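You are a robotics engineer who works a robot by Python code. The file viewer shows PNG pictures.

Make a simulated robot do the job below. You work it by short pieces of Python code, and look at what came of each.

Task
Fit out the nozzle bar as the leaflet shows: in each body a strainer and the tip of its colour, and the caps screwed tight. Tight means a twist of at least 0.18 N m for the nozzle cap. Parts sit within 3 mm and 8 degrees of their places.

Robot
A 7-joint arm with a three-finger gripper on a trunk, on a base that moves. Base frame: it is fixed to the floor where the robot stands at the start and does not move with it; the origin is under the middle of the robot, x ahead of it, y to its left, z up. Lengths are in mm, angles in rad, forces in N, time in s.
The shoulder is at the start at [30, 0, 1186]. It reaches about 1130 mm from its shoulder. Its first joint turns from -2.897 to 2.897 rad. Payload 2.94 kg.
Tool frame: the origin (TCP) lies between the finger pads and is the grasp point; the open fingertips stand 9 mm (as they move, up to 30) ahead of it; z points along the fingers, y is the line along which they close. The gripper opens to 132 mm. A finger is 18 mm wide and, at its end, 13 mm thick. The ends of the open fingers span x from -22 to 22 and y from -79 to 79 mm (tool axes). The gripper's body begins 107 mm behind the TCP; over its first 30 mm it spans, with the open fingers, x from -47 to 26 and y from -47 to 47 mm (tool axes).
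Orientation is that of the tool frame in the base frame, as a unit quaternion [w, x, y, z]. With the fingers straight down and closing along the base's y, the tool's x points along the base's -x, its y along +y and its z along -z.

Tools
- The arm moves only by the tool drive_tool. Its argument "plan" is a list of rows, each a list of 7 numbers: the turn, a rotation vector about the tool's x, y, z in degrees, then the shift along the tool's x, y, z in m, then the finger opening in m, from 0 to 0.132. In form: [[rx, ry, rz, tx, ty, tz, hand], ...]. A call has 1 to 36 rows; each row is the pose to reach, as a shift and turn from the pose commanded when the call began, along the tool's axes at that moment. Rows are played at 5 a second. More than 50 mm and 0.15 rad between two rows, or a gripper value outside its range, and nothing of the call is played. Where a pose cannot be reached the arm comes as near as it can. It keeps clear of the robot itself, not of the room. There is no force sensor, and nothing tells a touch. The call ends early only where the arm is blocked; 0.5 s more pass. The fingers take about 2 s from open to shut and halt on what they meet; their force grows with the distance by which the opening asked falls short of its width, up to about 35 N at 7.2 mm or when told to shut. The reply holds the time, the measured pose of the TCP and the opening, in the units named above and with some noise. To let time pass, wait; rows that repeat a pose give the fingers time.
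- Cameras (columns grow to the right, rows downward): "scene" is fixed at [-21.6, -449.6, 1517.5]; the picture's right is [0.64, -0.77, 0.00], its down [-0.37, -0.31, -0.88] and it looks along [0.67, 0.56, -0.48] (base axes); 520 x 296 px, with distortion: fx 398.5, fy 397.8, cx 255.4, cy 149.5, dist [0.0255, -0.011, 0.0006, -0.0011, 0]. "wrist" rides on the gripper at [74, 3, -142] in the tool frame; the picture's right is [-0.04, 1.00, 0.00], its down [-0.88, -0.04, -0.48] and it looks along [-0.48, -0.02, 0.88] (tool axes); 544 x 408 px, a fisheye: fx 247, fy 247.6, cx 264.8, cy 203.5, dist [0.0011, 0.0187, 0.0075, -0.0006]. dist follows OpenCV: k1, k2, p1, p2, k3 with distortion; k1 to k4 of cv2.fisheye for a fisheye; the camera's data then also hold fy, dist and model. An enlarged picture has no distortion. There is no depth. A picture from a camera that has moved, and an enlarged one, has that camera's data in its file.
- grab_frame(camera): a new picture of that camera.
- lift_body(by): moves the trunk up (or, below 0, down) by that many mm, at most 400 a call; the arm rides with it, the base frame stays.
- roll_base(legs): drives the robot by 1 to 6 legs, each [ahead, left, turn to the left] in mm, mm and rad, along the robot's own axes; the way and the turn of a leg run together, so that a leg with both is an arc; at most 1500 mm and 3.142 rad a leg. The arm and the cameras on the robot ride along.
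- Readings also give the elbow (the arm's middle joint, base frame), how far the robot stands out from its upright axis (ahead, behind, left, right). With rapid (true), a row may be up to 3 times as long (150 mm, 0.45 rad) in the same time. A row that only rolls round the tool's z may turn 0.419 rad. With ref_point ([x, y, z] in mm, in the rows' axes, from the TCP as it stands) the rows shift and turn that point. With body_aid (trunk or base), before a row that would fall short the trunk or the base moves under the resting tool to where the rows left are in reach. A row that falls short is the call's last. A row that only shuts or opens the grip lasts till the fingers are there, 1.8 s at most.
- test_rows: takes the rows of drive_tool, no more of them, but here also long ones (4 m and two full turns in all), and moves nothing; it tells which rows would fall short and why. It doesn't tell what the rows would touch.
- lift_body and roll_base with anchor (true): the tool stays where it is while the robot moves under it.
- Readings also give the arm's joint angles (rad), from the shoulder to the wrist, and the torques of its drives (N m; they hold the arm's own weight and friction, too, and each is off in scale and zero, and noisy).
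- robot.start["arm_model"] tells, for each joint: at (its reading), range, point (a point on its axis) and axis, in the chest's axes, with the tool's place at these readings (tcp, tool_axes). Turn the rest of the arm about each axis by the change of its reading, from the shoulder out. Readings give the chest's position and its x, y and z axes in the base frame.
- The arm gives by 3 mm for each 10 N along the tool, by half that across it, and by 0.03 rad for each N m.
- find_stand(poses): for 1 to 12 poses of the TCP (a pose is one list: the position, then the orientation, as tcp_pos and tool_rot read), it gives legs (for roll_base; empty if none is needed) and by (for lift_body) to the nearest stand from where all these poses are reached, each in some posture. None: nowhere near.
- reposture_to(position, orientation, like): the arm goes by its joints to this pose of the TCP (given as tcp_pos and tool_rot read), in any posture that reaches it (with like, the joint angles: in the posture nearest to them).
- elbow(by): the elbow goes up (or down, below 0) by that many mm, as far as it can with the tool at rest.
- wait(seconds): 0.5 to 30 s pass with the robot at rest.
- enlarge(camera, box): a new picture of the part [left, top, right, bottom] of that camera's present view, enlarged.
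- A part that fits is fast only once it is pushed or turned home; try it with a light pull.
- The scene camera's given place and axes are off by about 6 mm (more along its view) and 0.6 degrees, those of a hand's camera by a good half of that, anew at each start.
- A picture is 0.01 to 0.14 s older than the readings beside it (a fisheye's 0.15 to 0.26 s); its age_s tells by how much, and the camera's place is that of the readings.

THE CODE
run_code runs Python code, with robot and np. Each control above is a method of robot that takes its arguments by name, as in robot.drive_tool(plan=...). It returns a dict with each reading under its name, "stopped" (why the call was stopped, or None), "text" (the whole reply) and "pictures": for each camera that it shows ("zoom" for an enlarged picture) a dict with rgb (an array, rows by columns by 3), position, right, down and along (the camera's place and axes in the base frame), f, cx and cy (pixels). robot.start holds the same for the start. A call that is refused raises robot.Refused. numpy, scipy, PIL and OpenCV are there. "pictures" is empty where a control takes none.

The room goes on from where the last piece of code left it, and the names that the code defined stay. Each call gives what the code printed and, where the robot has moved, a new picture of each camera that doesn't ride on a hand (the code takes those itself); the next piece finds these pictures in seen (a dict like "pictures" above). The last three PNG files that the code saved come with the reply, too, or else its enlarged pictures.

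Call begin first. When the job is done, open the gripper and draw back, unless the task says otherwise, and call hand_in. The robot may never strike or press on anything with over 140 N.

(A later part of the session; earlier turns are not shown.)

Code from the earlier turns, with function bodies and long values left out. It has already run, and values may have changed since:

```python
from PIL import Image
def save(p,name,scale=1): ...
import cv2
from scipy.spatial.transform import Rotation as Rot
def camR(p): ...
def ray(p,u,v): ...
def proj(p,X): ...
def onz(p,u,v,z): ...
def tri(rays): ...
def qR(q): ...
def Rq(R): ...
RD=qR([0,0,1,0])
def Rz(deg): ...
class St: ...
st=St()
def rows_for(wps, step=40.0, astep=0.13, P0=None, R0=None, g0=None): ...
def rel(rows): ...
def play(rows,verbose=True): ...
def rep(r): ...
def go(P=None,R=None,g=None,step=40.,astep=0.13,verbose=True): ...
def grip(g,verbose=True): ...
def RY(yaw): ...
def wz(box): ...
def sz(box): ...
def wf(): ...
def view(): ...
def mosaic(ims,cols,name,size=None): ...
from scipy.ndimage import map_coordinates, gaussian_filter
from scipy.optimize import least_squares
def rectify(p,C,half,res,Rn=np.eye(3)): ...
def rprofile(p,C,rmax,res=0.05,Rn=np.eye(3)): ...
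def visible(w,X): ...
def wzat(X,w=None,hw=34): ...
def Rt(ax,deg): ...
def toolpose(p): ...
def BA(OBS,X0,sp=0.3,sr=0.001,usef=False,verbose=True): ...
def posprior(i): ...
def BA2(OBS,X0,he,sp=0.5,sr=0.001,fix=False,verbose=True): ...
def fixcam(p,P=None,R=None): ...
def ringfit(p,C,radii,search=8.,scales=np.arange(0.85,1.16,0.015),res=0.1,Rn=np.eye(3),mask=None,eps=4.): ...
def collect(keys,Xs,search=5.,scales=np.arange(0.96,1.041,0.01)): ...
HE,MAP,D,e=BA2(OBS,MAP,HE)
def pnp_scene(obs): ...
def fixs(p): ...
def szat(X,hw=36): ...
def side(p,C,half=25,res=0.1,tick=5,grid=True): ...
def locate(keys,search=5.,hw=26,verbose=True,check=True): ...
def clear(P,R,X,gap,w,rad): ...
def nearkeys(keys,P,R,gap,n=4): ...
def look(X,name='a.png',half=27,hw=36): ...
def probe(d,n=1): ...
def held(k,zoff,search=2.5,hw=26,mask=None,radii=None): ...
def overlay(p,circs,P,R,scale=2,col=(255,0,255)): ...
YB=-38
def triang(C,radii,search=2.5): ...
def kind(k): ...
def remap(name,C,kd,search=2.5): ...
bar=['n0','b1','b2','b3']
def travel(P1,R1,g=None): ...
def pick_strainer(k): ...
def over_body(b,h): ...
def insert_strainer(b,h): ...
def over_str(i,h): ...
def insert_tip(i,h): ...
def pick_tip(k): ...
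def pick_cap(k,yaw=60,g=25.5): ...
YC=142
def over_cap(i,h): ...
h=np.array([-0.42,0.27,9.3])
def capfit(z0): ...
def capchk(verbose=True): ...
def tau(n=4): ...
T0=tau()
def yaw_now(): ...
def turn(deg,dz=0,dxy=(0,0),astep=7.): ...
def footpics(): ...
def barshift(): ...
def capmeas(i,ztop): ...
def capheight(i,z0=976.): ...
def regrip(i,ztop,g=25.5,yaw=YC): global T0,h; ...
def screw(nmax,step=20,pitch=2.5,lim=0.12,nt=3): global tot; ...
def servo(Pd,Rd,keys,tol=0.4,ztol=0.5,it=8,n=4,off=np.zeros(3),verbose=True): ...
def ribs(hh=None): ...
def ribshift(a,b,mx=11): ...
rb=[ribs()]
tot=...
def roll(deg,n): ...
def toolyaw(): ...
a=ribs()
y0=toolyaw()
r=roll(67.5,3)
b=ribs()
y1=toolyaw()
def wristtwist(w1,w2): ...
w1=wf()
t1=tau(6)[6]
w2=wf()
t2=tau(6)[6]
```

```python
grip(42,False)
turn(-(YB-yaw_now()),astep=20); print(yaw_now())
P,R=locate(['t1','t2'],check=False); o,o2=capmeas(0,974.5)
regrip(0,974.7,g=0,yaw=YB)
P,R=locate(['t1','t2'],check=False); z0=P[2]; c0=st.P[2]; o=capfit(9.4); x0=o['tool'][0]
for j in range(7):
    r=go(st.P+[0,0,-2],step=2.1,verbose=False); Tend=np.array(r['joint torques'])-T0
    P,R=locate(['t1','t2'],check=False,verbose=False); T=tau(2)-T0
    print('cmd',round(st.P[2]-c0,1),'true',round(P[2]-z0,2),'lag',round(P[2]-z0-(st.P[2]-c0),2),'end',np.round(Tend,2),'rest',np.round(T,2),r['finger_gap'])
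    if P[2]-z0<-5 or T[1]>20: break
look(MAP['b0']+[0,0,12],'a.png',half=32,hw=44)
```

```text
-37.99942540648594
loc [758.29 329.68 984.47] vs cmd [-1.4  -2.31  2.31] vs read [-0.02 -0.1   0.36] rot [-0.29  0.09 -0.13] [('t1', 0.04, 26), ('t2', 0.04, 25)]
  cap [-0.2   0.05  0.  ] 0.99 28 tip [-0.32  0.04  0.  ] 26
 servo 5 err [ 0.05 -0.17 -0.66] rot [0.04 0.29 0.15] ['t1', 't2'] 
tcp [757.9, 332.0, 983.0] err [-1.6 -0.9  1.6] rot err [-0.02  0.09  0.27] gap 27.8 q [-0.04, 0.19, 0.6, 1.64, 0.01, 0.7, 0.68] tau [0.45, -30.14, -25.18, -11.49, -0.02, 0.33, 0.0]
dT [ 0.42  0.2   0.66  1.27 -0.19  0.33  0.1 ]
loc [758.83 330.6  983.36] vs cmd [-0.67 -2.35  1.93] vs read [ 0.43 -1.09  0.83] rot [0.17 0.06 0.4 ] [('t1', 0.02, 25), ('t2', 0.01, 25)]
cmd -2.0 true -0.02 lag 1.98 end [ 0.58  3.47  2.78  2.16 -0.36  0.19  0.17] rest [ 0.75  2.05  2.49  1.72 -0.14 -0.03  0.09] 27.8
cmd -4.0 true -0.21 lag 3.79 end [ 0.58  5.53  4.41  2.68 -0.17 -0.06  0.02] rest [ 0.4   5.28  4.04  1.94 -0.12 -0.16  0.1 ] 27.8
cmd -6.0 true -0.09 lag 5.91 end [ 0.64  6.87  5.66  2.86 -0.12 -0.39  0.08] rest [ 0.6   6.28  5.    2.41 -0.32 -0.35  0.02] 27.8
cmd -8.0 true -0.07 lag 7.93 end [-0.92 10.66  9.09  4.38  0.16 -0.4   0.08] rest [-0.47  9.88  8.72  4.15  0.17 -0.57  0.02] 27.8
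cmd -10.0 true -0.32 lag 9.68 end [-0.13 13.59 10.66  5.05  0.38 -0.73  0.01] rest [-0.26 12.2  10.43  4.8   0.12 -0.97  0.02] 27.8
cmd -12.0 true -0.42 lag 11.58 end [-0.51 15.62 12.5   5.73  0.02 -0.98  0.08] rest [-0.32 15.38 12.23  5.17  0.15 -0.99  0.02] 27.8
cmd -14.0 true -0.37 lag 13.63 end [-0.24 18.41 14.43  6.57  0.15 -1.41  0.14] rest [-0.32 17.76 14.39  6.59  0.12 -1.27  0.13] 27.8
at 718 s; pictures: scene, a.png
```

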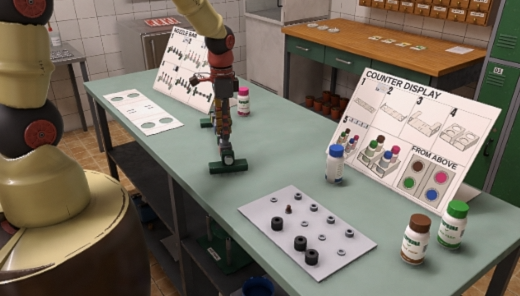

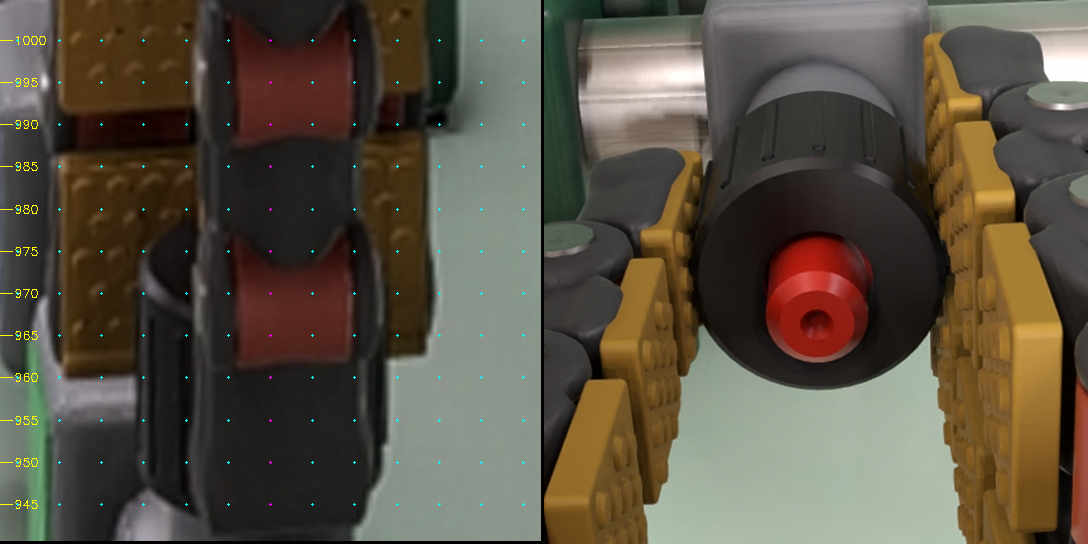

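```python
go(st.P+[0,0,12],step=3,verbose=False); print(np.round(tau(3)-T0,2),T0[6])
FP0=footpics()
rb=[ribs()]; ys=[toolyaw()]; adv=0
for j in range(7):
    r=turn(6,dz=0); rb.append(ribs()); ys.append(toolyaw()); s=ribshift(rb[-2],rb[-1]); adv+=(ys[-2]-ys[-1])%360+s
    print('tau7 end',r['joint torques'][6],'rest',[robot.wait(seconds=0.5)['joint torques'][6] for _ in range(4)],'slip',s,'cap advance',round(adv,1),np.round(rb[-1]['c'],2),r['finger_gap'],barshift())
    if r['joint torques'][6]>0.55: break
```

```text
[-0.98  2.34  2.23  1.3   0.48 -0.1   0.29] -0.0325
tau7 end 0.28 rest [0.34, 0.29, 0.24, 0.13] slip -3.25 cap advance 2.3 [-0.44  0.06  9.4 ] 27.6 near -0.01 -0.01 (0.92) far -0.00 -0.01 (0.80)
tau7 end 0.36 rest [0.42, 0.16, 0.36, 0.06] slip -4.75 cap advance 3.4 [-0.77  0.23  9.4 ] 27.9 near -0.00 0.00 (0.93) far -0.01 -0.01 (0.82)
tau7 end 0.39 rest [0.12, 0.09, 0.2, 0.21] slip -4.0 cap advance 5.5 [-0.78  0.13  9.4 ] 27.9 near -0.00 0.00 (0.93) far -0.00 -0.01 (0.82)
tau7 end 0.34 rest [0.31, 0.27, 0.25, 0.21] slip -7.5 cap advance 4.1 [-0.95  0.37  9.4 ] 27.9 near -0.00 0.01 (0.93) far 0.00 -0.01 (0.82)
tau7 end 0.28 rest [0.41, 0.26, 0.27, 0.15] slip -4.0 cap advance 6.0 [-1.42  0.27  9.4 ] 27.9 near -0.01 -0.00 (0.94) far 0.00 -0.01 (0.82)
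tau7 end 0.35 rest [0.34, 0.32, 0.14, 0.1] slip -6.75 cap advance 5.2 [-1.04 -0.17  9.4 ] 27.9 near -0.01 -0.00 (0.94) far -0.01 -0.01 (0.75)
tau7 end 0.35 rest [0.31, 0.26, 0.26, 0.14] slip -3.75 cap advance 7.4 [-1.02 -0.15  9.4 ] 27.9 near -0.02 -0.01 (0.93) far 0.01 -0.02 (0.76)
at 739 s; pictures: scene, 2560_zoom.png, 2566_zoom.png, 2567_zoom.png
```

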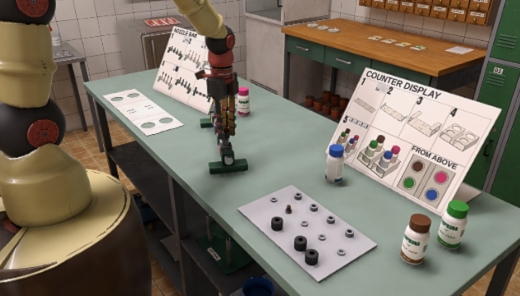

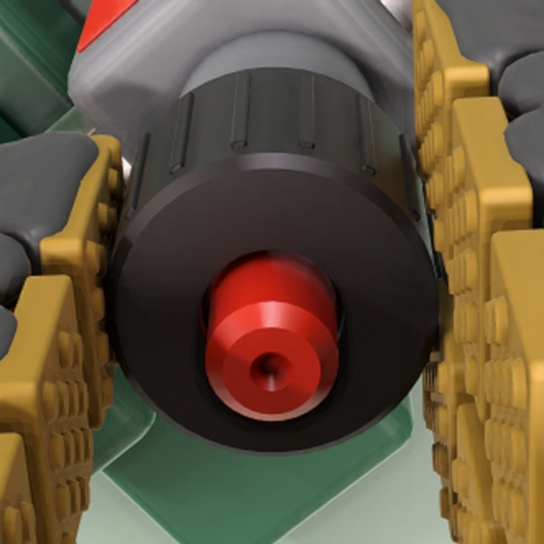

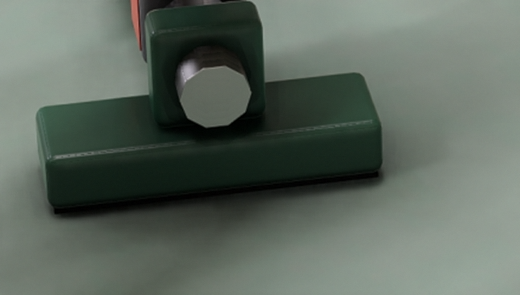

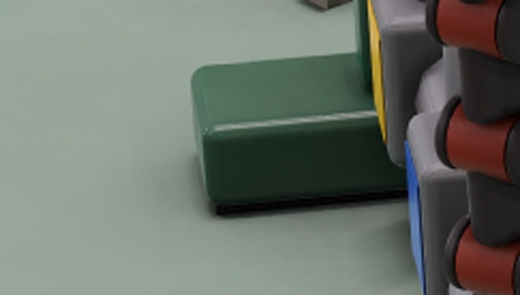

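```python
r=roll(22.5,2); w1=wf(); print(r['joint torques'][6])
grip(34,False); robot.wait(seconds=0.5); w2=wf()
tw=wristtwist(w1,w2); print(tw,'twist N m',-np.radians(tw[0][2])/0.03, 'q7',r['joint angles'][6],st.last['joint angles'][6])
grip(42,False)
go(st.P+[0,0,52],step=10,verbose=False); go(st.P,RY(YB),verbose=False)
P,R=locate(['t1','t2','t3'])
rs=capheight(0,974.5)
a=side(szat(MAP['b0']+[0,0,8],30),MAP['b0']+[0,0,8],24,res=0.08,tick=2)
mosaic([a,rs[0][1]['vis']],2,'a.png',500)
```

```text
0.32
(array([ 0.4362,  0.3133, -4.4706]), array([ 5.7147, -3.7032,  1.8803]), 291) twist N m 2.6008863610098265 q7 1.805 1.817
loc [ 758.09  331.11 1033.37] vs cmd [-1.3  -2.03  1.93] vs read [ 0.69 -1.11  1.05] rot [-0.26 -0.08  0.  ] [('t1', 0.07, 30), ('t2', 0.17, 27), ('t3', 0.06, 27)]
  rel body [-0.42  0.18 13.3 ] miss 0.47 20 14
  rel body [-0.33 -0.12 23.52] miss 0.47 22 16
at 747 s; pictures: scene, a.png
```

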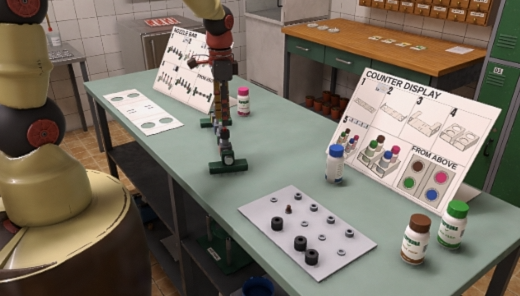

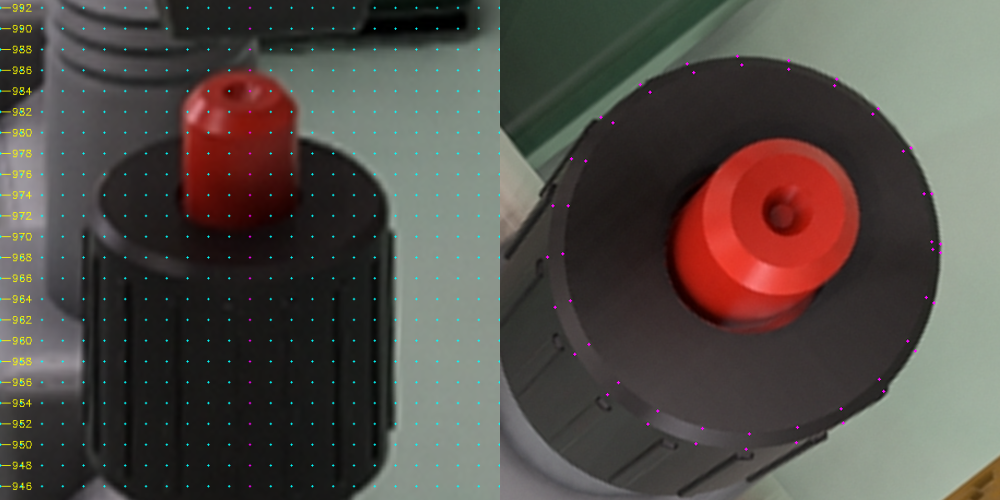

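```python
piv=np.array([935,555,0.]); Rb=Rz(np.degrees(-0.7/340))
for k_ in list(MAP):
    if k_[0] in 'bnt' and k_[1].isdigit(): MAP[k_]=Rb@(MAP[k_]-piv)+piv
P,R=locate(['t1','t2','t3'])
remap('t0',MAP['b0']+[0,0,24.5],'t')
h=pick_cap('c1')
```

```text
loc [ 758.    331.33 1033.06] vs cmd [-1.39 -1.81  1.62] vs read [ 0.56 -0.88  0.79] rot [-0.24 -0.1  -0.11] [('t1', 0.04, 31), ('t2', 0.12, 27), ('t3', 0.06, 27)]
  mapped t0 [-0.02 -0.13  0.  ] 0.99 21
 servo 1 err [ 0.41 -1.07  0.47] rot [0.05 0.22 0.04] ['c1', 'c2'] 
 servo 4 err [-0.44 -0.27  0.  ] rot [0.03 0.2  0.07] ['c1', 'c2'] 
tcp [601.0, 6.9, 901.4] err [-2.  -1.1  2.4] rot err [-0.26 -0.02  0.  ] gap 28.5 q [0.67, 0.21, 0.71, 1.72, -0.0, 0.49, -1.72] tau [-0.51, -27.22, -23.44, -9.86, 0.13, 0.03, -0.01]
loc [599.81   6.17 901.17] vs cmd [-3.16 -1.8   2.13] vs read [-0.56  0.04 -0.07] rot [-0.21  0.04  0.03] [('c2', 0.01, 22)]
loc [600.91   5.3  941.95] vs cmd [-2.06 -2.67  2.91] vs read [ 0.73 -0.94  0.15] rot [-0.14  0.03  0.01] [('c2', 0.01, 22)]
held [-0.7825  0.0946  9.6   ] 1.005 33.400511302061325 gap 28.5
at 765 s; pictures: scene, c.png
```

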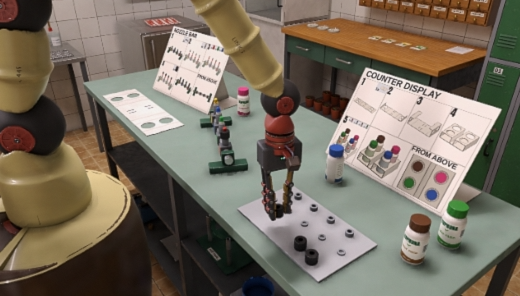

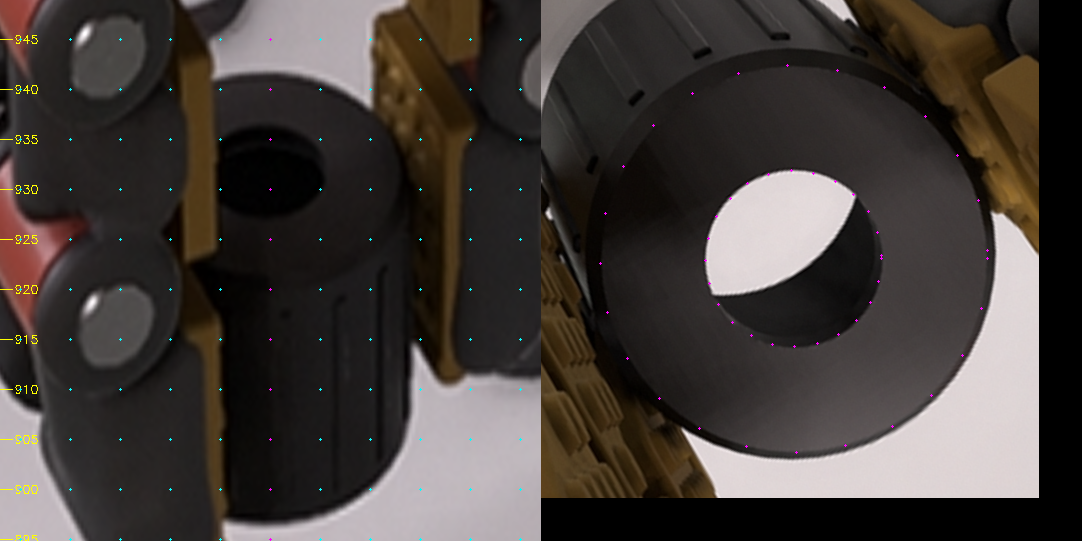

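```python
ci=1; h=np.array([-0.7,0.1,9.5])
def lower_cap():
    global T0,h
    o=capfit(h[2]); print('cap in hand',np.round(o['tool'],2)); assert np.linalg.norm(o['tool']-h)<0.6
    h=o['tool'].copy(); aim=0.5*(MAP['t%d'%ci]-MAP['b%d'%ci])[:2]
    e=capchk()
    go(st.P+[-(e[0]-aim[0])*.6,-(e[1]-aim[1])*.6,-(e[2]-7)],step=5,verbose=False); e=capchk()
    for j in range(5):
        if np.linalg.norm(e[:2]-aim)<0.5: break
        go(st.P+[-(e[0]-aim[0])*.7,-(e[1]-aim[1])*.7,0],verbose=False); e=capchk()
    T0=tau(4)
    go(st.P+[-(e[0]-aim[0])*.6,-(e[1]-aim[1])*.6,-(e[2]-2)],step=2.5,verbose=False); e=capchk()
    for j in range(8):
        go(st.P+[-e[0]*.6,-e[1]*.6,-2],step=2.5,verbose=False); e=capchk()
        T=tau(2)-T0; print('   dT',np.round(T,2))
        if T[1]>2.0: break
    look(MAP['b%d'%ci]+[0,0,12],'b.png',half=32,hw=44)
    return e
over_cap(ci,h)
e=lower_cap()
```

```text
servo 1 err [-0.57 -0.1  -0.46] rot [-0.21 -0.14 -0.02] ['t0', 't2', 't3'] 
 servo 3 err [ 0.29  0.15 -0.46] rot [-0.19 -0.14 -0.04] ['t0', 't2', 't3'] 
held [-0.8032  0.0402  9.4969] 1.025 26.493713148424632
cap in hand [-0.68  0.06  9.5 ]
  bottom [ 0.35  0.2  26.47] true-cmd [-2.21 -1.87  1.94] slip [ 0. -0. -0.] 44 gap 28.5 tau [-0.3, -33.44, -27.05, -13.74, 0.12, 0.08, -0.02] ['t2', 't0', 't3']
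  bottom [ 0.42 -0.5   7.07] true-cmd [-2.17 -2.76  2.01] slip [-0.01  0.01 -0.  ] 37 gap 28.5 tau [-0.3, -33.57, -27.31, -13.55, 0.1, 0.07, -0.01] ['t2', 't0', 't3']
  bottom [0.24 0.63 7.36] true-cmd [-2.32 -2.33  2.3 ] slip [-0.  0. -0.] 37 gap 28.5 tau [-0.17, -33.72, -26.98, -13.61, 0.09, 0.07, -0.06] ['t2', 't0', 't3']
  bottom [0.87 1.23 1.54] true-cmd [-1.79 -1.61  1.85] slip [-0. -0. -0.] 34 gap 28.5 tau [-0.26, -34.15, -26.98, -13.46, 0.1, 0.05, 0.0] ['t2', 't0', 't3']
  bottom [-0.39  0.19 -1.06] true-cmd [-2.54 -1.93  1.25] slip [ 0.    0.02 -0.  ] 36 gap 28.5 tau [-0.01, -33.89, -27.1, -13.38, 0.09, 0.09, -0.01] ['t2', 't0', 't3']
   dT [ 0.13 -0.1   0.03  0.3  -0.02 -0.02  0.02]
  bottom [ 0.    0.47 -2.76] true-cmd [-2.38 -1.52  1.54] slip [-0.01 -0.   -0.  ] 38 gap 28.5 tau [-0.44, -34.24, -26.98, -13.62, 0.09, 0.06, 0.0] ['t2', 't0', 't3']
   dT [-0.13 -0.04  0.02  0.28  0.01 -0.03  0.01]
  bottom [-0.11  0.   -4.99] true-cmd [-2.45 -1.73  1.31] slip [ 0.19  0.08 -0.  ] 30 gap 28.5 tau [-0.64, -35.24, -28.7, -15.46, 0.16, -0.47, 0.04] ['t2', 't0', 't3']
   dT [-0.3  -1.41 -1.77 -1.78  0.19 -0.6   0.05]
  bottom [-0.07  0.01 -4.98] true-cmd [-2.35 -1.69  3.32] slip [0.13 0.14 0.  ] 31 gap 28.5 tau [-0.43, -32.13, -27.69, -16.05, 0.11, -1.19, -0.01] ['t2', 't0', 't3']
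   dT [ 0.07  1.26 -0.78 -2.31 -0.02 -1.32  0.02]
  bottom [-0.21  0.05 -5.16] true-cmd [-2.39 -1.73  5.14] slip [0.04 0.19 0.  ] 32 gap 28.5 tau [-0.17, -29.9, -26.23, -15.5, 0.12, -1.61, 0.03] ['t2', 't0', 't3']
   dT [-0.18  3.41  1.15 -1.97  0.12 -1.79 -0.01]
at 794 s; pictures: scene, a.png, b.png
```

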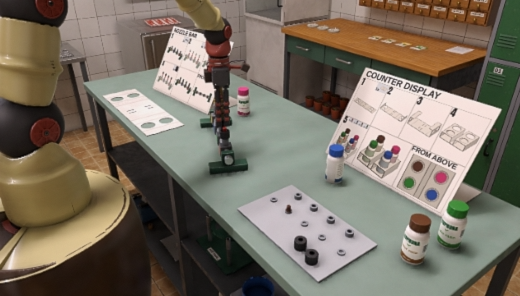

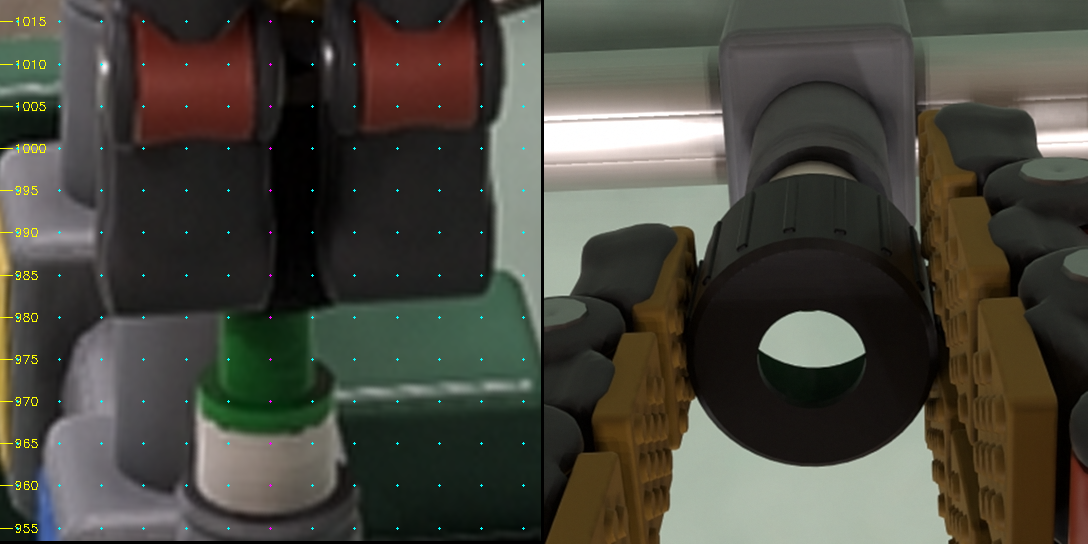

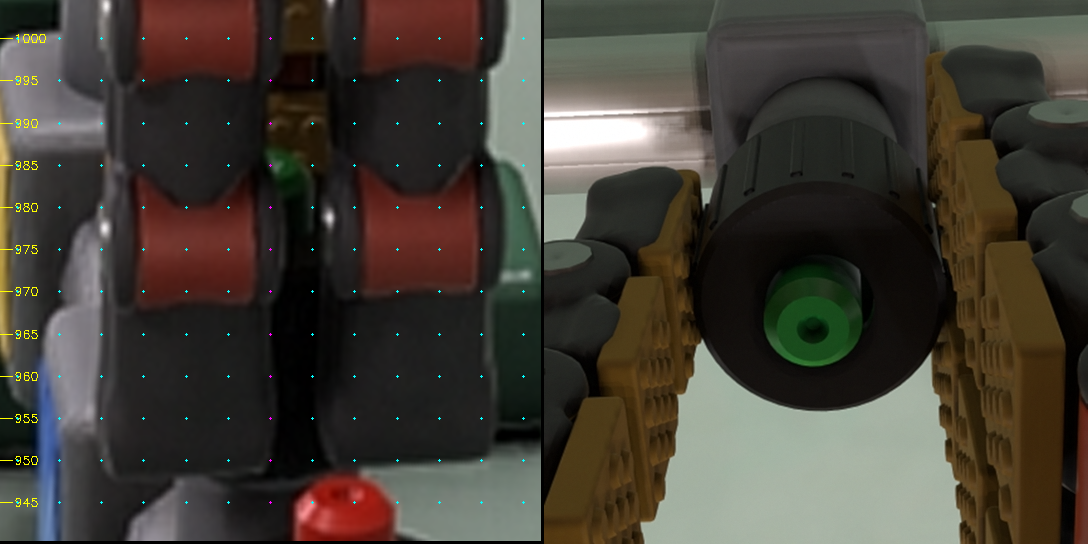

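```python
go(st.P+[0,0,2],verbose=False); grip(0)
FP0=footpics(); tot=0
def stroke(maxdeg=320,step=45,pitch=2.0,lim=0.16):
    global tot
    done=0
    while done<maxdeg:
        room=np.degrees(2.92-st.last['joint angles'][6]); s=min(step,room,maxdeg-done)
        if s<4: print('range end'); return False
        r=turn(s,dz=-s/360*pitch); tot+=s; done+=s; te=r['joint torques'][6]-T0[6]
        T=tau(2)-T0; print(round(tot),'tau7 end %.2f'%te,'dT',np.round(T,2),'q7',st.last['joint angles'][6],barshift())
        if te>lim and T[6]>0.06: return True
    return False
stroke()
locate([],verbose=False)
look(MAP['b%d'%ci]+[0,0,12],'a.png',half=32,hw=44)
```

```text
tcp [809.3, 393.6, 988.3] err [-1.4 -1.8  2.6] rot err [-0.19  0.21  0.07] gap 27.8 q [-0.14, 0.32, 0.54, 1.49, 0.0, 0.79, -2.35] tau [0.84, -33.21, -26.58, -14.66, -0.15, -1.03, -0.02]
45 tau7 end 0.01 dT [ 0.6   0.53  0.27 -0.81 -0.34 -1.11  0.06] q7 -1.564 near 0.00 -0.00 (0.91) far 0.00 0.01 (0.46)
90 tau7 end 0.04 dT [ 0.56  0.5  -0.62 -1.12 -0.05 -0.65  0.02] q7 -0.777 near 0.01 -0.01 (0.93) far 0.01 0.01 (0.63)
135 tau7 end 0.07 dT [-0.75 -0.14 -0.14 -0.66  0.18 -0.74  0.01] q7 0.01 near 0.02 -0.02 (0.92) far -0.01 0.05 (0.33)
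180 tau7 end -0.00 dT [-0.13  1.07 -0.67 -2.36  0.26 -1.36 -0.05] q7 0.789 near 0.02 -0.02 (0.92) far -0.01 0.01 (0.68)
225 tau7 end 0.04 dT [-0.06 -0.04 -1.45 -3.03  0.1  -1.28  0.02] q7 1.583 near 0.03 -0.02 (0.92) far 0.01 -0.00 (0.77)
270 tau7 end -0.01 dT [ 0.76 -0.27 -0.87 -1.41 -0.36 -0.9   0.03] q7 2.367 near 0.04 -0.03 (0.93) far 0.02 0.01 (0.59)
302 tau7 end -0.03 dT [-0.55 -0.14 -0.52 -0.87  0.11 -0.58  0.04] q7 2.915 near 0.05 -0.03 (0.92) far 0.02 -0.00 (0.53)
range end
at 814 s; pictures: scene, a.png
```

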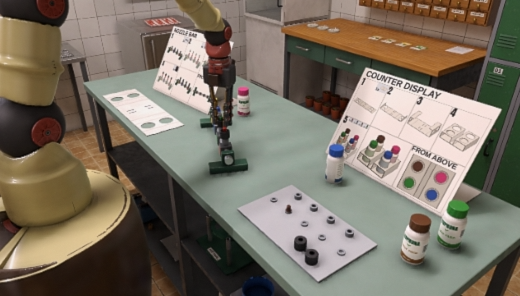

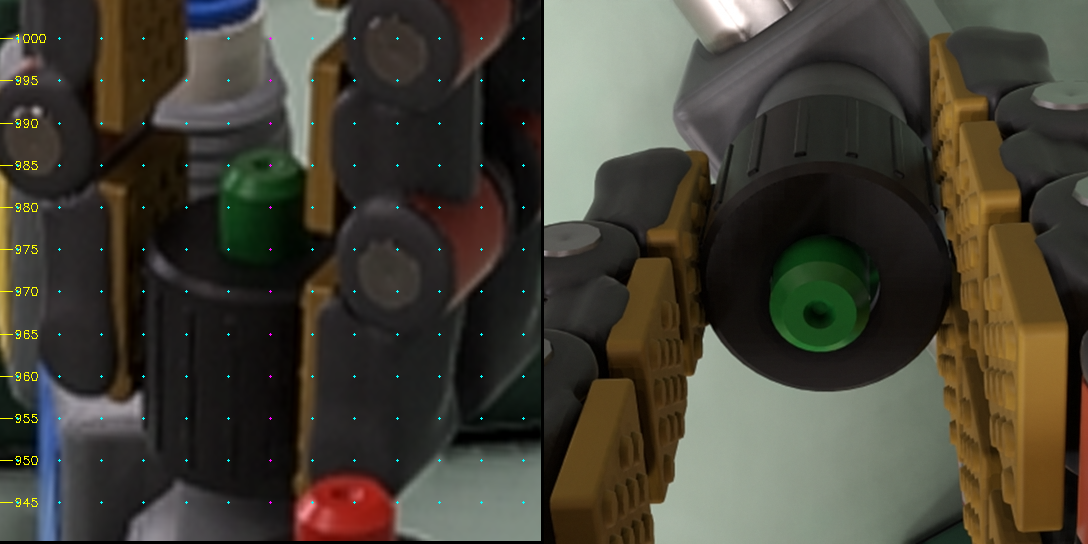

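```python
def rewind(yaw,ztop):
    grip(42,False)
    d=(yaw-yaw_now())%360
    turn(-d,astep=8)
    regrip(ci,ztop,g=0,yaw=yaw)
    go(st.P+[0,0,-1],verbose=False)
rewind(YC,977)
res=stroke(step=30)
locate([],verbose=False)
look(MAP['b%d'%ci]+[0,0,12],'a.png',half=32,hw=44)
```

```text
servo 1 err [-0.01 -0.24  0.45] rot [-0.11  0.11 -0.17] ['t0', 't2', 't3'] 
tcp [809.3, 393.5, 985.9] err [-0.4 -1.5  1.1] rot err [-0.2   0.15 -0.13] gap 28.1 q [-0.15, 0.32, 0.55, 1.5, -0.0, 0.78, -2.34] tau [-0.27, -33.76, -27.34, -13.5, 0.36, 0.22, -0.06]
dT [ 0.01 -0.16 -0.52 -0.32 -0.08  0.11  0.01]
332 tau7 end -0.02 dT [-0.14  1.21  2.38  2.66  0.13  0.39 -0.  ] q7 -1.822 near 0.05 -0.04 (0.91) far 0.04 -0.01 (0.51)
362 tau7 end 0.10 dT [ 1.73  1.03  1.3   0.74 -0.63 -0.22  0.01] q7 -1.309 near 0.05 -0.03 (0.91) far -0.01 0.02 (0.42)
392 tau7 end -0.00 dT [ 1.12  3.21  1.14 -0.38 -0.27 -0.61 -0.08] q7 -0.78 near 0.05 -0.04 (0.93) far 0.02 0.01 (0.60)
422 tau7 end 0.05 dT [ 3.22  1.77  0.64 -0.22 -1.42 -0.32  0.03] q7 -0.258 near 0.07 -0.04 (0.93) far -0.03 0.00 (0.38)
452 tau7 end 0.07 dT [ 1.87  1.6   1.02  0.63 -0.85 -0.03  0.03] q7 0.269 near 0.08 -0.03 (0.93) far -0.02 0.04 (0.45)
482 tau7 end 0.04 dT [ 2.25  0.93 -0.1  -1.44 -0.88 -0.91 -0.01] q7 0.792 near 0.09 -0.03 (0.93) far 0.01 0.00 (0.68)
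512 tau7 end 0.07 dT [ 3.28 -0.09 -0.15 -0.29 -1.23 -0.28  0.01] q7 1.312 near 0.10 -0.03 (0.94) far 0.04 0.00 (0.78)
542 tau7 end 0.11 dT [ 2.44  1.91  2.35  2.26 -1.03  0.38  0.07] q7 1.833 near 0.10 -0.02 (0.94) far 0.03 -0.00 (0.54)
572 tau7 end 0.35 dT [ 3.08  1.54  0.86 -0.12 -1.16 -0.4   0.2 ] q7 2.342 near 0.12 -0.01 (0.94) far 0.03 -0.00 (0.55)
at 853 s; pictures: scene, a.png
```

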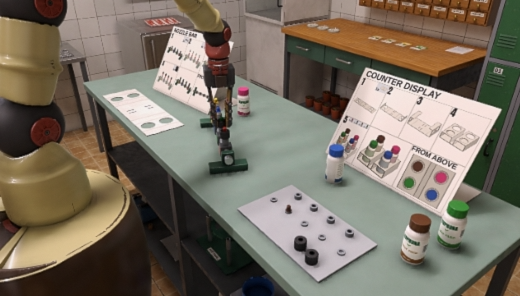

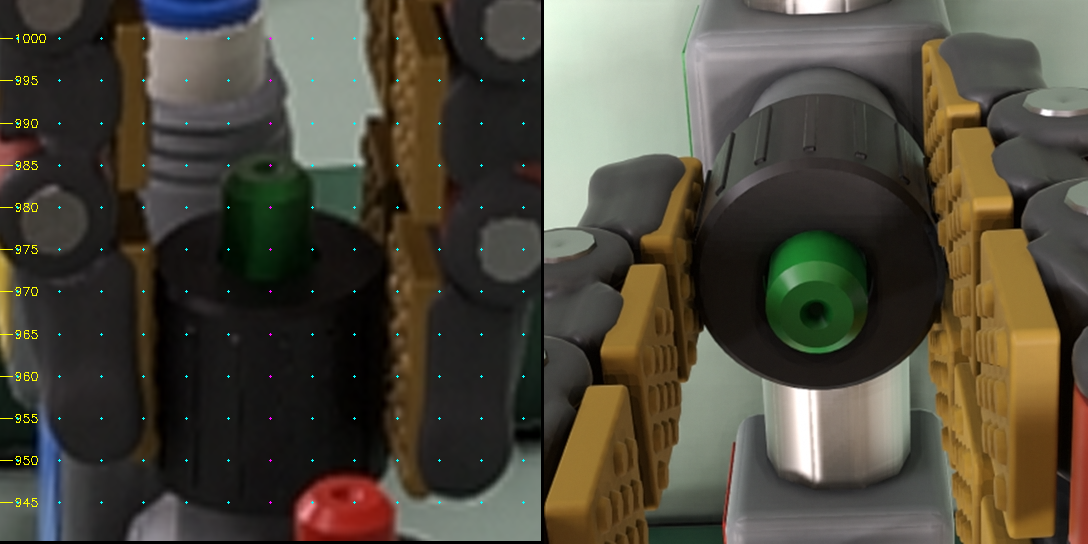

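```python
def tighten(n=8,step=7):
    rb=[ribs()]; ys=[toolyaw()]; adv=0; A=[]
    for j in range(n):
        if st.last['joint angles'][6]+np.radians(step)>2.95: print('range end'); break
        r=turn(step,dz=0); robot.wait(seconds=0.5); rb.append(ribs()); ys.append(toolyaw()); s=ribshift(rb[-2],rb[-1]); a=(ys[-2]-ys[-1])%360+s; adv+=a; A.append(a)
        print('tau7 end %.2f'%(r['joint torques'][6]-T0[6]),'rest',np.round(np.array([robot.wait(seconds=0.5)['joint torques'][6] for _ in range(2)])-T0[6],2),'slip',s,'cap advance',round(adv,1),np.round(rb[-1]['c'],2),barshift())
        if r['joint torques'][6]>0.6: break
        if len(A)>=4 and sum(A[-4:])<5: break
tighten()
rewind(YB,974.6)
tighten(12)
```

```text
tau7 end 0.22 rest [0.25 0.02] slip -1.5 cap advance 5.7 [0.48 0.17 9.4 ] near 0.13 -0.02 (0.95) far 0.02 -0.00 (0.54)
tau7 end 0.33 rest [0.26 0.22] slip -3.75 cap advance 8.8 [0.19 0.15 9.4 ] near 0.13 -0.01 (0.94) far 0.05 -0.01 (0.56)
tau7 end 0.33 rest [0.21 0.17] slip -6.25 cap advance 9.6 [0.54 0.26 9.4 ] near 0.14 -0.00 (0.94) far 0.07 -0.00 (0.58)
tau7 end 0.40 rest [0.19 0.24] slip -5.25 cap advance 11.1 [-0.25  0.04  9.4 ] near 0.14 -0.00 (0.95) far 0.06 0.01 (0.53)
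range end
 servo 4 err [0.25 0.41 0.4 ] rot [ 0.16 -0.12 -0.16] ['t0', 't2', 't3'] 
tcp [806.9, 394.4, 982.4] err [-3.2 -1.4  0.7] rot err [-0.25  0.23  0.06] gap 27.9 q [-0.15, 0.32, 0.55, 1.5, 0.0, 0.78, 0.8] tau [-1.19, -34.58, -28.77, -14.92, 0.53, -0.18, 0.12]
dT [-0.99 -0.93 -1.41 -1.68  0.46 -0.44  0.11]
tau7 end 0.33 rest [0.26 0.38] slip -2.75 cap advance 3.9 [0.19 0.   9.4 ] near 0.15 -0.00 (0.95) far 0.05 0.00 (0.79)
tau7 end 0.48 rest [0.15 0.42] slip -2.75 cap advance 8.2 [-0.41  0.04  9.4 ] near 0.15 0.00 (0.94) far 0.07 0.01 (0.82)
tau7 end 0.27 rest [0.1  0.25] slip -5.75 cap advance 9.2 [-0.71  0.18  9.4 ] near 0.15 -0.01 (0.96) far 0.07 0.01 (0.85)
tau7 end 0.38 rest [0.21 0.18] slip -6.75 cap advance 9.9 [-0.38  0.24  9.4 ] near 0.16 0.01 (0.95) far 0.06 -0.00 (0.80)
tau7 end 0.43 rest [0.29 0.34] slip -6.5 cap advance 10.6 [-0.52  0.24  9.4 ] near 0.16 0.01 (0.95) far 0.07 -0.00 (0.72)
tau7 end 0.35 rest [0.18 0.36] slip -6.25 cap advance 10.9 [0.05 0.09 9.4 ] near 0.16 0.00 (0.94) far 0.08 0.01 (0.74)
at 891 s; pictures: scene, 3010_zoom.png, 3014_zoom.png, 3015_zoom.png
```

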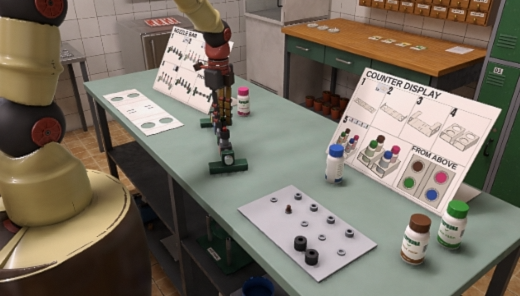

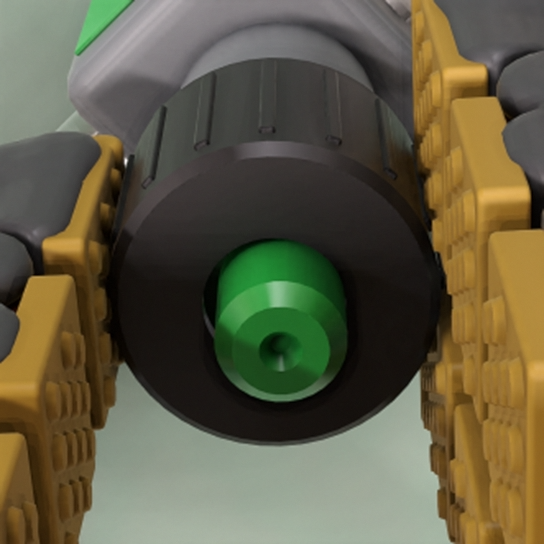

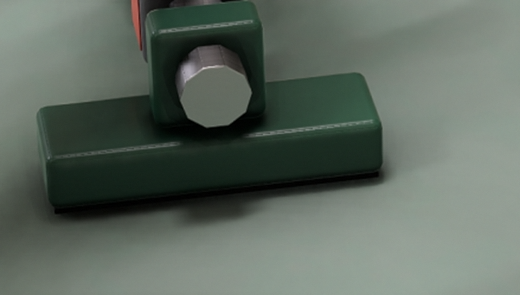

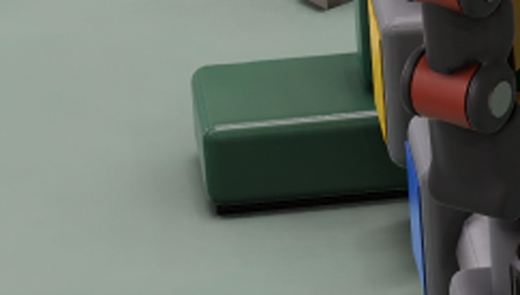

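```python
def leave_cap():
    q0=robot.wait(seconds=0.5)['joint angles'][6]; grip(42,False); print('q7 spring-back',round(st.last['joint angles'][6]-q0,3))
    go(st.P+[0,0,52],step=10,verbose=False); go(st.P,RY(YB),verbose=False)
    P,R=locate(nearkeys([k for k in bar if k[1]!=str(ci)],st.P,st.R,42,3),check=False)
    rs=capheight(ci,974.5); remap('t%d'%ci,MAP['b%d'%ci]+[0,0,24.5],'t')
    C=MAP['b%d'%ci]+[0,0,8]; a=side(szat(C,30),C,24,res=0.08,tick=2)
    mosaic([a,rs[0][1]['vis']],2,'a.png',500)
leave_cap()
h=pick_cap('c2',yaw=65)
```

```text
q7 spring-back 0.017
loc [ 807.7   393.85 1035.53] vs cmd [-2.29 -2.1   2.86] vs read [-0.14 -0.67  0.47] rot [-0.26  0.05 -0.09] [('t2', 0.04, 30), ('t0', 0.01, 24), ('t3', 0.03, 29)]
  rel body [-0.01 -0.19 13.51] miss 0.1 20 12
  rel body [ 0.45  0.25 23.77] miss 0.1 20 13
  mapped t1 [0.34 0.42 0.  ] 0.995 19
 servo 0 err [-1.47  0.09 -0.49] rot [-0.23 -0.04 -0.06] ['c2', 'c3', 'brown'] 
 servo 3 err [ 0.16 -0.18 -0.23] rot [-0.15  0.16 -0.05] ['c2', 'c3'] 
tcp [578.7, -76.9, 901.2] err [-2.6 -2.3  1.7] rot err [-0.19  0.36 -0.24] gap 28.0 q [0.82, 0.3, 0.67, 1.61, -0.01, 0.56, -1.96] tau [-0.53, -30.36, -24.37, -10.66, 0.14, -0.03, 0.04]
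loc [579.95 -77.32 901.74] vs cmd [-1.35 -2.75  2.24] vs read [ 0.92 -0.36  0.02] rot [-0.14  0.31 -0.19] [('c3', 0.01, 30)]
loc [580.85 -78.35 941.47] vs cmd [-0.45 -3.78  1.96] vs read [ 0.32 -0.27 -0.01] rot [-0.14  0.31 -0.14] [('c3', 0.01, 31)]
held [ 0.1069 -0.037  10.195 ] 1.005 35.29970223505602 gap 28.0
at 912 s; pictures: scene, a.png, c.png
```

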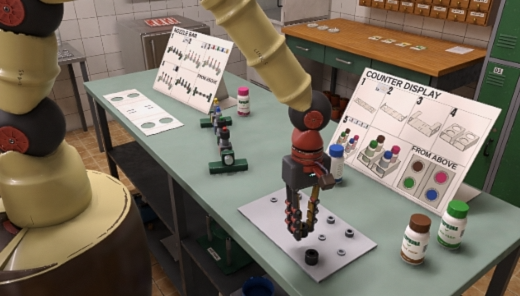

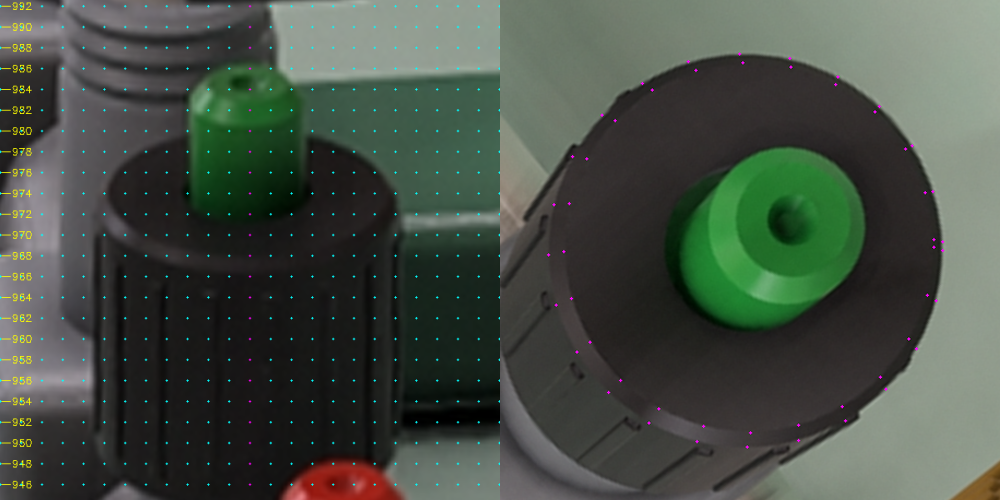

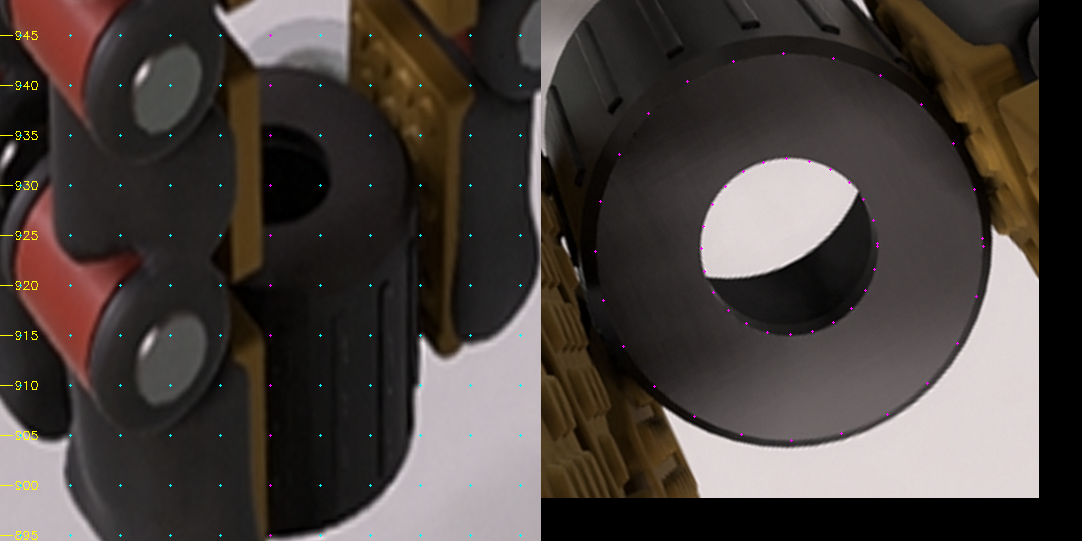

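```python
ci=2; h=np.array([0.25,0.0,9.8])
over_cap(ci,h)
e=lower_cap()
```

```text
servo 0 err [-0.09  0.48  0.64] rot [-0.21 -0.03  0.04] ['t1', 't3', 't0'] 
 servo 3 err [0.08 0.8  0.65] rot [0.3  0.12 0.06] ['t1', 't3', 't0'] 
held [ 0.2166 -0.0434  9.7991] 1.03 28.18801117959077
cap in hand [ 0.33 -0.06  9.8 ]
  bottom [ 0.33  0.78 27.48] true-cmd [-2.15 -1.77  2.14] slip [-0.  0. -0.] 46 gap 28.0 tau [-0.08, -38.01, -28.47, -14.5, 0.11, 0.06, 0.0] ['t3', 't1', 't0']
  bottom [0.23 0.29 6.6 ] true-cmd [-2.08 -2.1   1.74] slip [-0.01  0.01 -0.  ] 40 gap 28.0 tau [-0.22, -38.91, -28.34, -13.86, 0.11, 0.01, -0.02] ['t3', 't1', 't0']
  bottom [-0.65  0.91  2.5 ] true-cmd [-2.87 -1.59  2.24] slip [-0.01  0.02 -0.  ] 38 gap 28.0 tau [-0.54, -37.87, -28.74, -14.13, 0.13, 0.14, -0.02] ['t3', 't1', 't0']
  bottom [-0.33 -0.15  0.68] true-cmd [-2.96 -2.09  2.42] slip [-0.01  0.02 -0.  ] 39 gap 28.0 tau [-0.48, -38.05, -28.53, -14.31, 0.08, 0.12, -0.03] ['t3', 't1', 't0']
   dT [-0.07 -0.2   0.02  0.13  0.    0.02  0.01]
  bottom [-0.51 -0.34 -0.57] true-cmd [-3.33 -2.37  3.17] slip [-0.01  0.01 -0.  ] 37 gap 28.0 tau [-0.3, -37.71, -28.61, -14.37, 0.06, 0.1, -0.01] ['t3', 't1', 't0']
   dT [-0.2   0.02 -0.03  0.17  0.02  0.01  0.04]
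  bottom [-0.42 -0.29 -3.27] true-cmd [-3.56 -2.52  2.47] slip [-0.   -0.02 -0.  ] 33 gap 28.0 tau [-0.25, -38.26, -28.21, -13.69, 0.03, 0.19, 0.0] ['t3', 't1', 't0']
   dT [ 0.09  0.12  0.38  0.89 -0.06  0.13  0.02]
  bottom [-0.12 -0.05 -4.82] true-cmd [-3.49 -2.45  2.92] slip [ 0.13 -0.07 -0.  ] 30 gap 28.0 tau [-0.46, -37.38, -28.01, -14.43, 0.13, -0.01, 0.0] ['t3', 't1', 't0']
   dT [-0.35  0.34  0.2   0.01  0.06 -0.11 -0.01]
  bottom [-0.11 -0.02 -4.86] true-cmd [-3.52 -2.41  4.88] slip [ 0.12 -0.03 -0.  ] 29 gap 28.0 tau [-0.73, -35.0, -27.51, -14.53, 0.21, -0.45, -0.01] ['t3', 't1', 't0']
   dT [-0.48  3.89  2.03  0.1   0.09 -0.83  0.04]
at 940 s; pictures: scene, a.png, b.png
```

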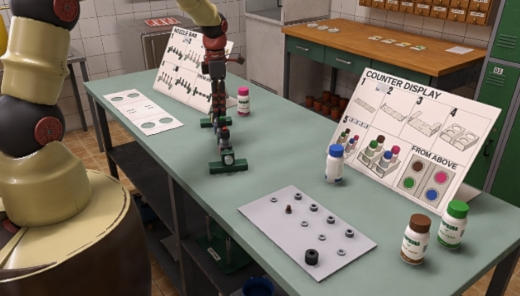

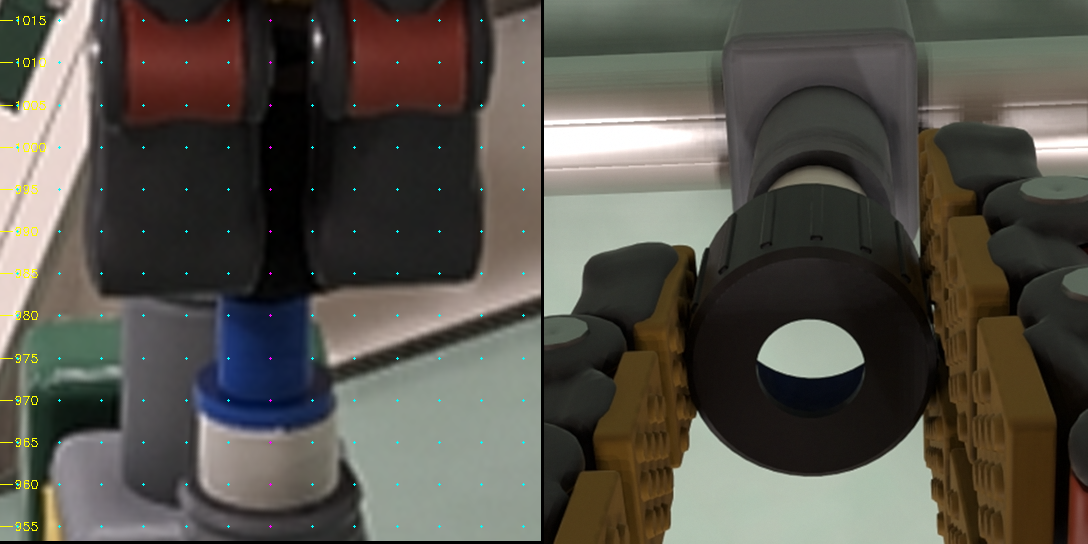

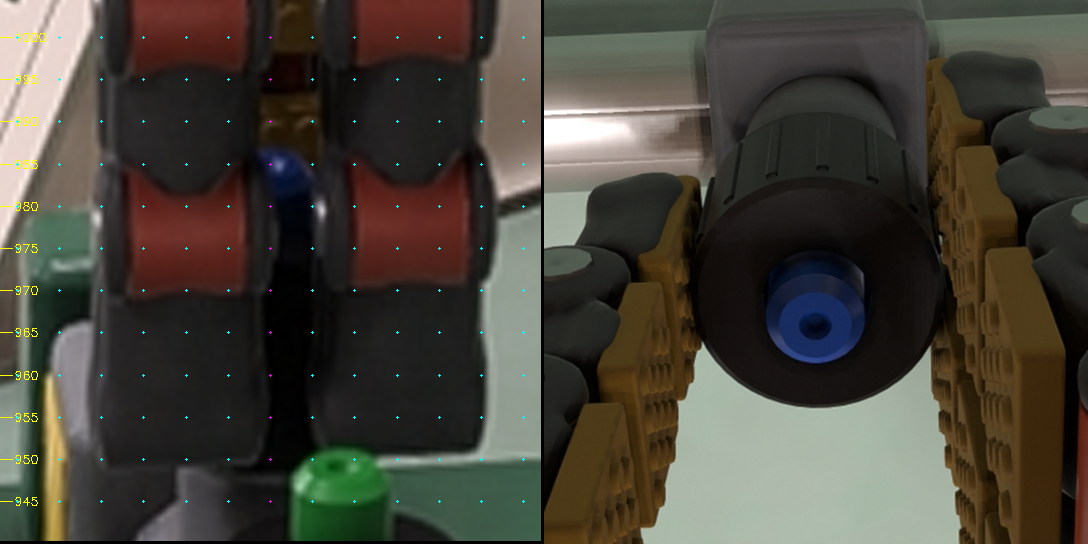

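```python
grip(0); FP0=footpics(); tot=0
res=stroke(pitch=2.5)
assert not res
rewind(YC,977)
res=stroke(step=30,pitch=2.5)
locate([],verbose=False)
look(MAP['b%d'%ci]+[0,0,12],'a.png',half=32,hw=44)
```

```text
tcp [857.5, 456.1, 988.6] err [-2.7 -3.1  4.2] rot err [-0.12  0.06  0.15] gap 28.0 q [-0.23, 0.46, 0.48, 1.33, 0.0, 0.87, -2.26] tau [-0.4, -36.26, -27.17, -14.67, 0.39, -0.77, -0.07]
45 tau7 end -0.04 dT [ 0.77  4.31  1.8  -0.54 -0.63 -1.09  0.07] q7 -1.477 near -0.00 0.01 (0.92) far 0.00 -0.00 (1.00)
90 tau7 end -0.05 dT [ 0.01  3.72  1.7  -1.16 -0.04 -1.54  0.02] q7 -0.693 near 0.01 -0.01 (0.92) far 0.00 -0.01 (1.01)
135 tau7 end 0.06 dT [-0.66  4.02  2.15 -0.14  0.33 -0.93  0.01] q7 0.089 near 0.01 -0.01 (0.91) far 0.00 -0.00 (1.01)
180 tau7 end -0.10 dT [ 0.05  2.08  0.23 -2.07 -0.26 -1.61  0.04] q7 0.874 near 0.01 -0.02 (0.92) far 0.00 -0.01 (1.01)
225 tau7 end -0.02 dT [ 1.06  2.88  2.09 -0.44 -0.3  -1.44 -0.  ] q7 1.662 near 0.02 -0.03 (0.92) far 0.02 -0.01 (1.01)
270 tau7 end 0.00 dT [ 1.54  2.44  1.46  0.08 -0.62 -0.53 -0.02] q7 2.442 near 0.03 -0.02 (0.93) far 0.02 -0.01 (0.99)
297 tau7 end -0.12 dT [ 1.54  3.8   2.45  0.64 -0.63 -0.76 -0.06] q7 2.92 near 0.03 -0.02 (0.93) far 0.02 -0.02 (0.99)
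range end
 servo 4 err [0.24 0.16 0.36] rot [-0.01 -0.08 -0.05] ['t1', 't3', 't0'] 
tcp [858.2, 456.9, 985.9] err [-1.5 -2.2  0.7] rot err [-0.46  0.12  0.05] gap 28.0 q [-0.23, 0.46, 0.48, 1.33, -0.0, 0.87, -2.26] tau [-1.18, -39.52, -29.33, -15.11, 0.42, -0.52, -0.06]
dT [-1.08 -0.85 -1.23 -1.32  0.4  -0.46 -0.01]
327 tau7 end 0.04 dT [ 0.02  0.72 -1.3  -2.8   0.22 -1.36 -0.03] q7 -1.738 near 0.04 -0.03 (0.93) far 0.02 -0.02 (0.95)
357 tau7 end -0.00 dT [-0.76  0.53 -0.16 -1.06  0.34 -0.59  0.01] q7 -1.215 near 0.04 -0.03 (0.93) far 0.02 -0.03 (0.96)
387 tau7 end 0.09 dT [-0.43  0.41  0.05 -0.74  0.58 -0.75 -0.06] q7 -0.688 near 0.04 -0.03 (0.93) far 0.01 -0.03 (0.97)
417 tau7 end -0.01 dT [ 0.91  0.52 -0.64 -1.52 -0.24 -0.96  0.04] q7 -0.166 near 0.05 -0.03 (0.93) far 0.01 -0.02 (0.87)
447 tau7 end -0.00 dT [ 2.1   0.8  -1.03 -2.27 -0.8  -1.05  0.07] q7 0.347 near 0.04 -0.03 (0.93) far 0.02 -0.03 (0.97)
477 tau7 end 0.08 dT [ 0.45 -0.89 -1.39 -1.86 -0.18 -0.89 -0.03] q7 0.871 near 0.05 -0.03 (0.93) far 0.03 -0.02 (0.96)
507 tau7 end 0.02 dT [ 0.33  0.36  0.62  1.04 -0.28  0.38 -0.01] q7 1.398 near 0.05 -0.03 (0.93) far 0.03 -0.02 (0.97)
537 tau7 end 0.10 dT [ 1.9   1.19  1.35  1.07 -0.9  -0.19  0.07] q7 1.922 near 0.06 -0.03 (0.94) far 0.04 -0.02 (0.95)
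567 tau7 end 0.29 dT [ 1.11  2.47  2.1   1.84 -0.07  0.33  0.15] q7 2.435 near 0.05 -0.03 (0.93) far 0.03 -0.02 (0.93)
at 1002 s; pictures: scene, a.png
```

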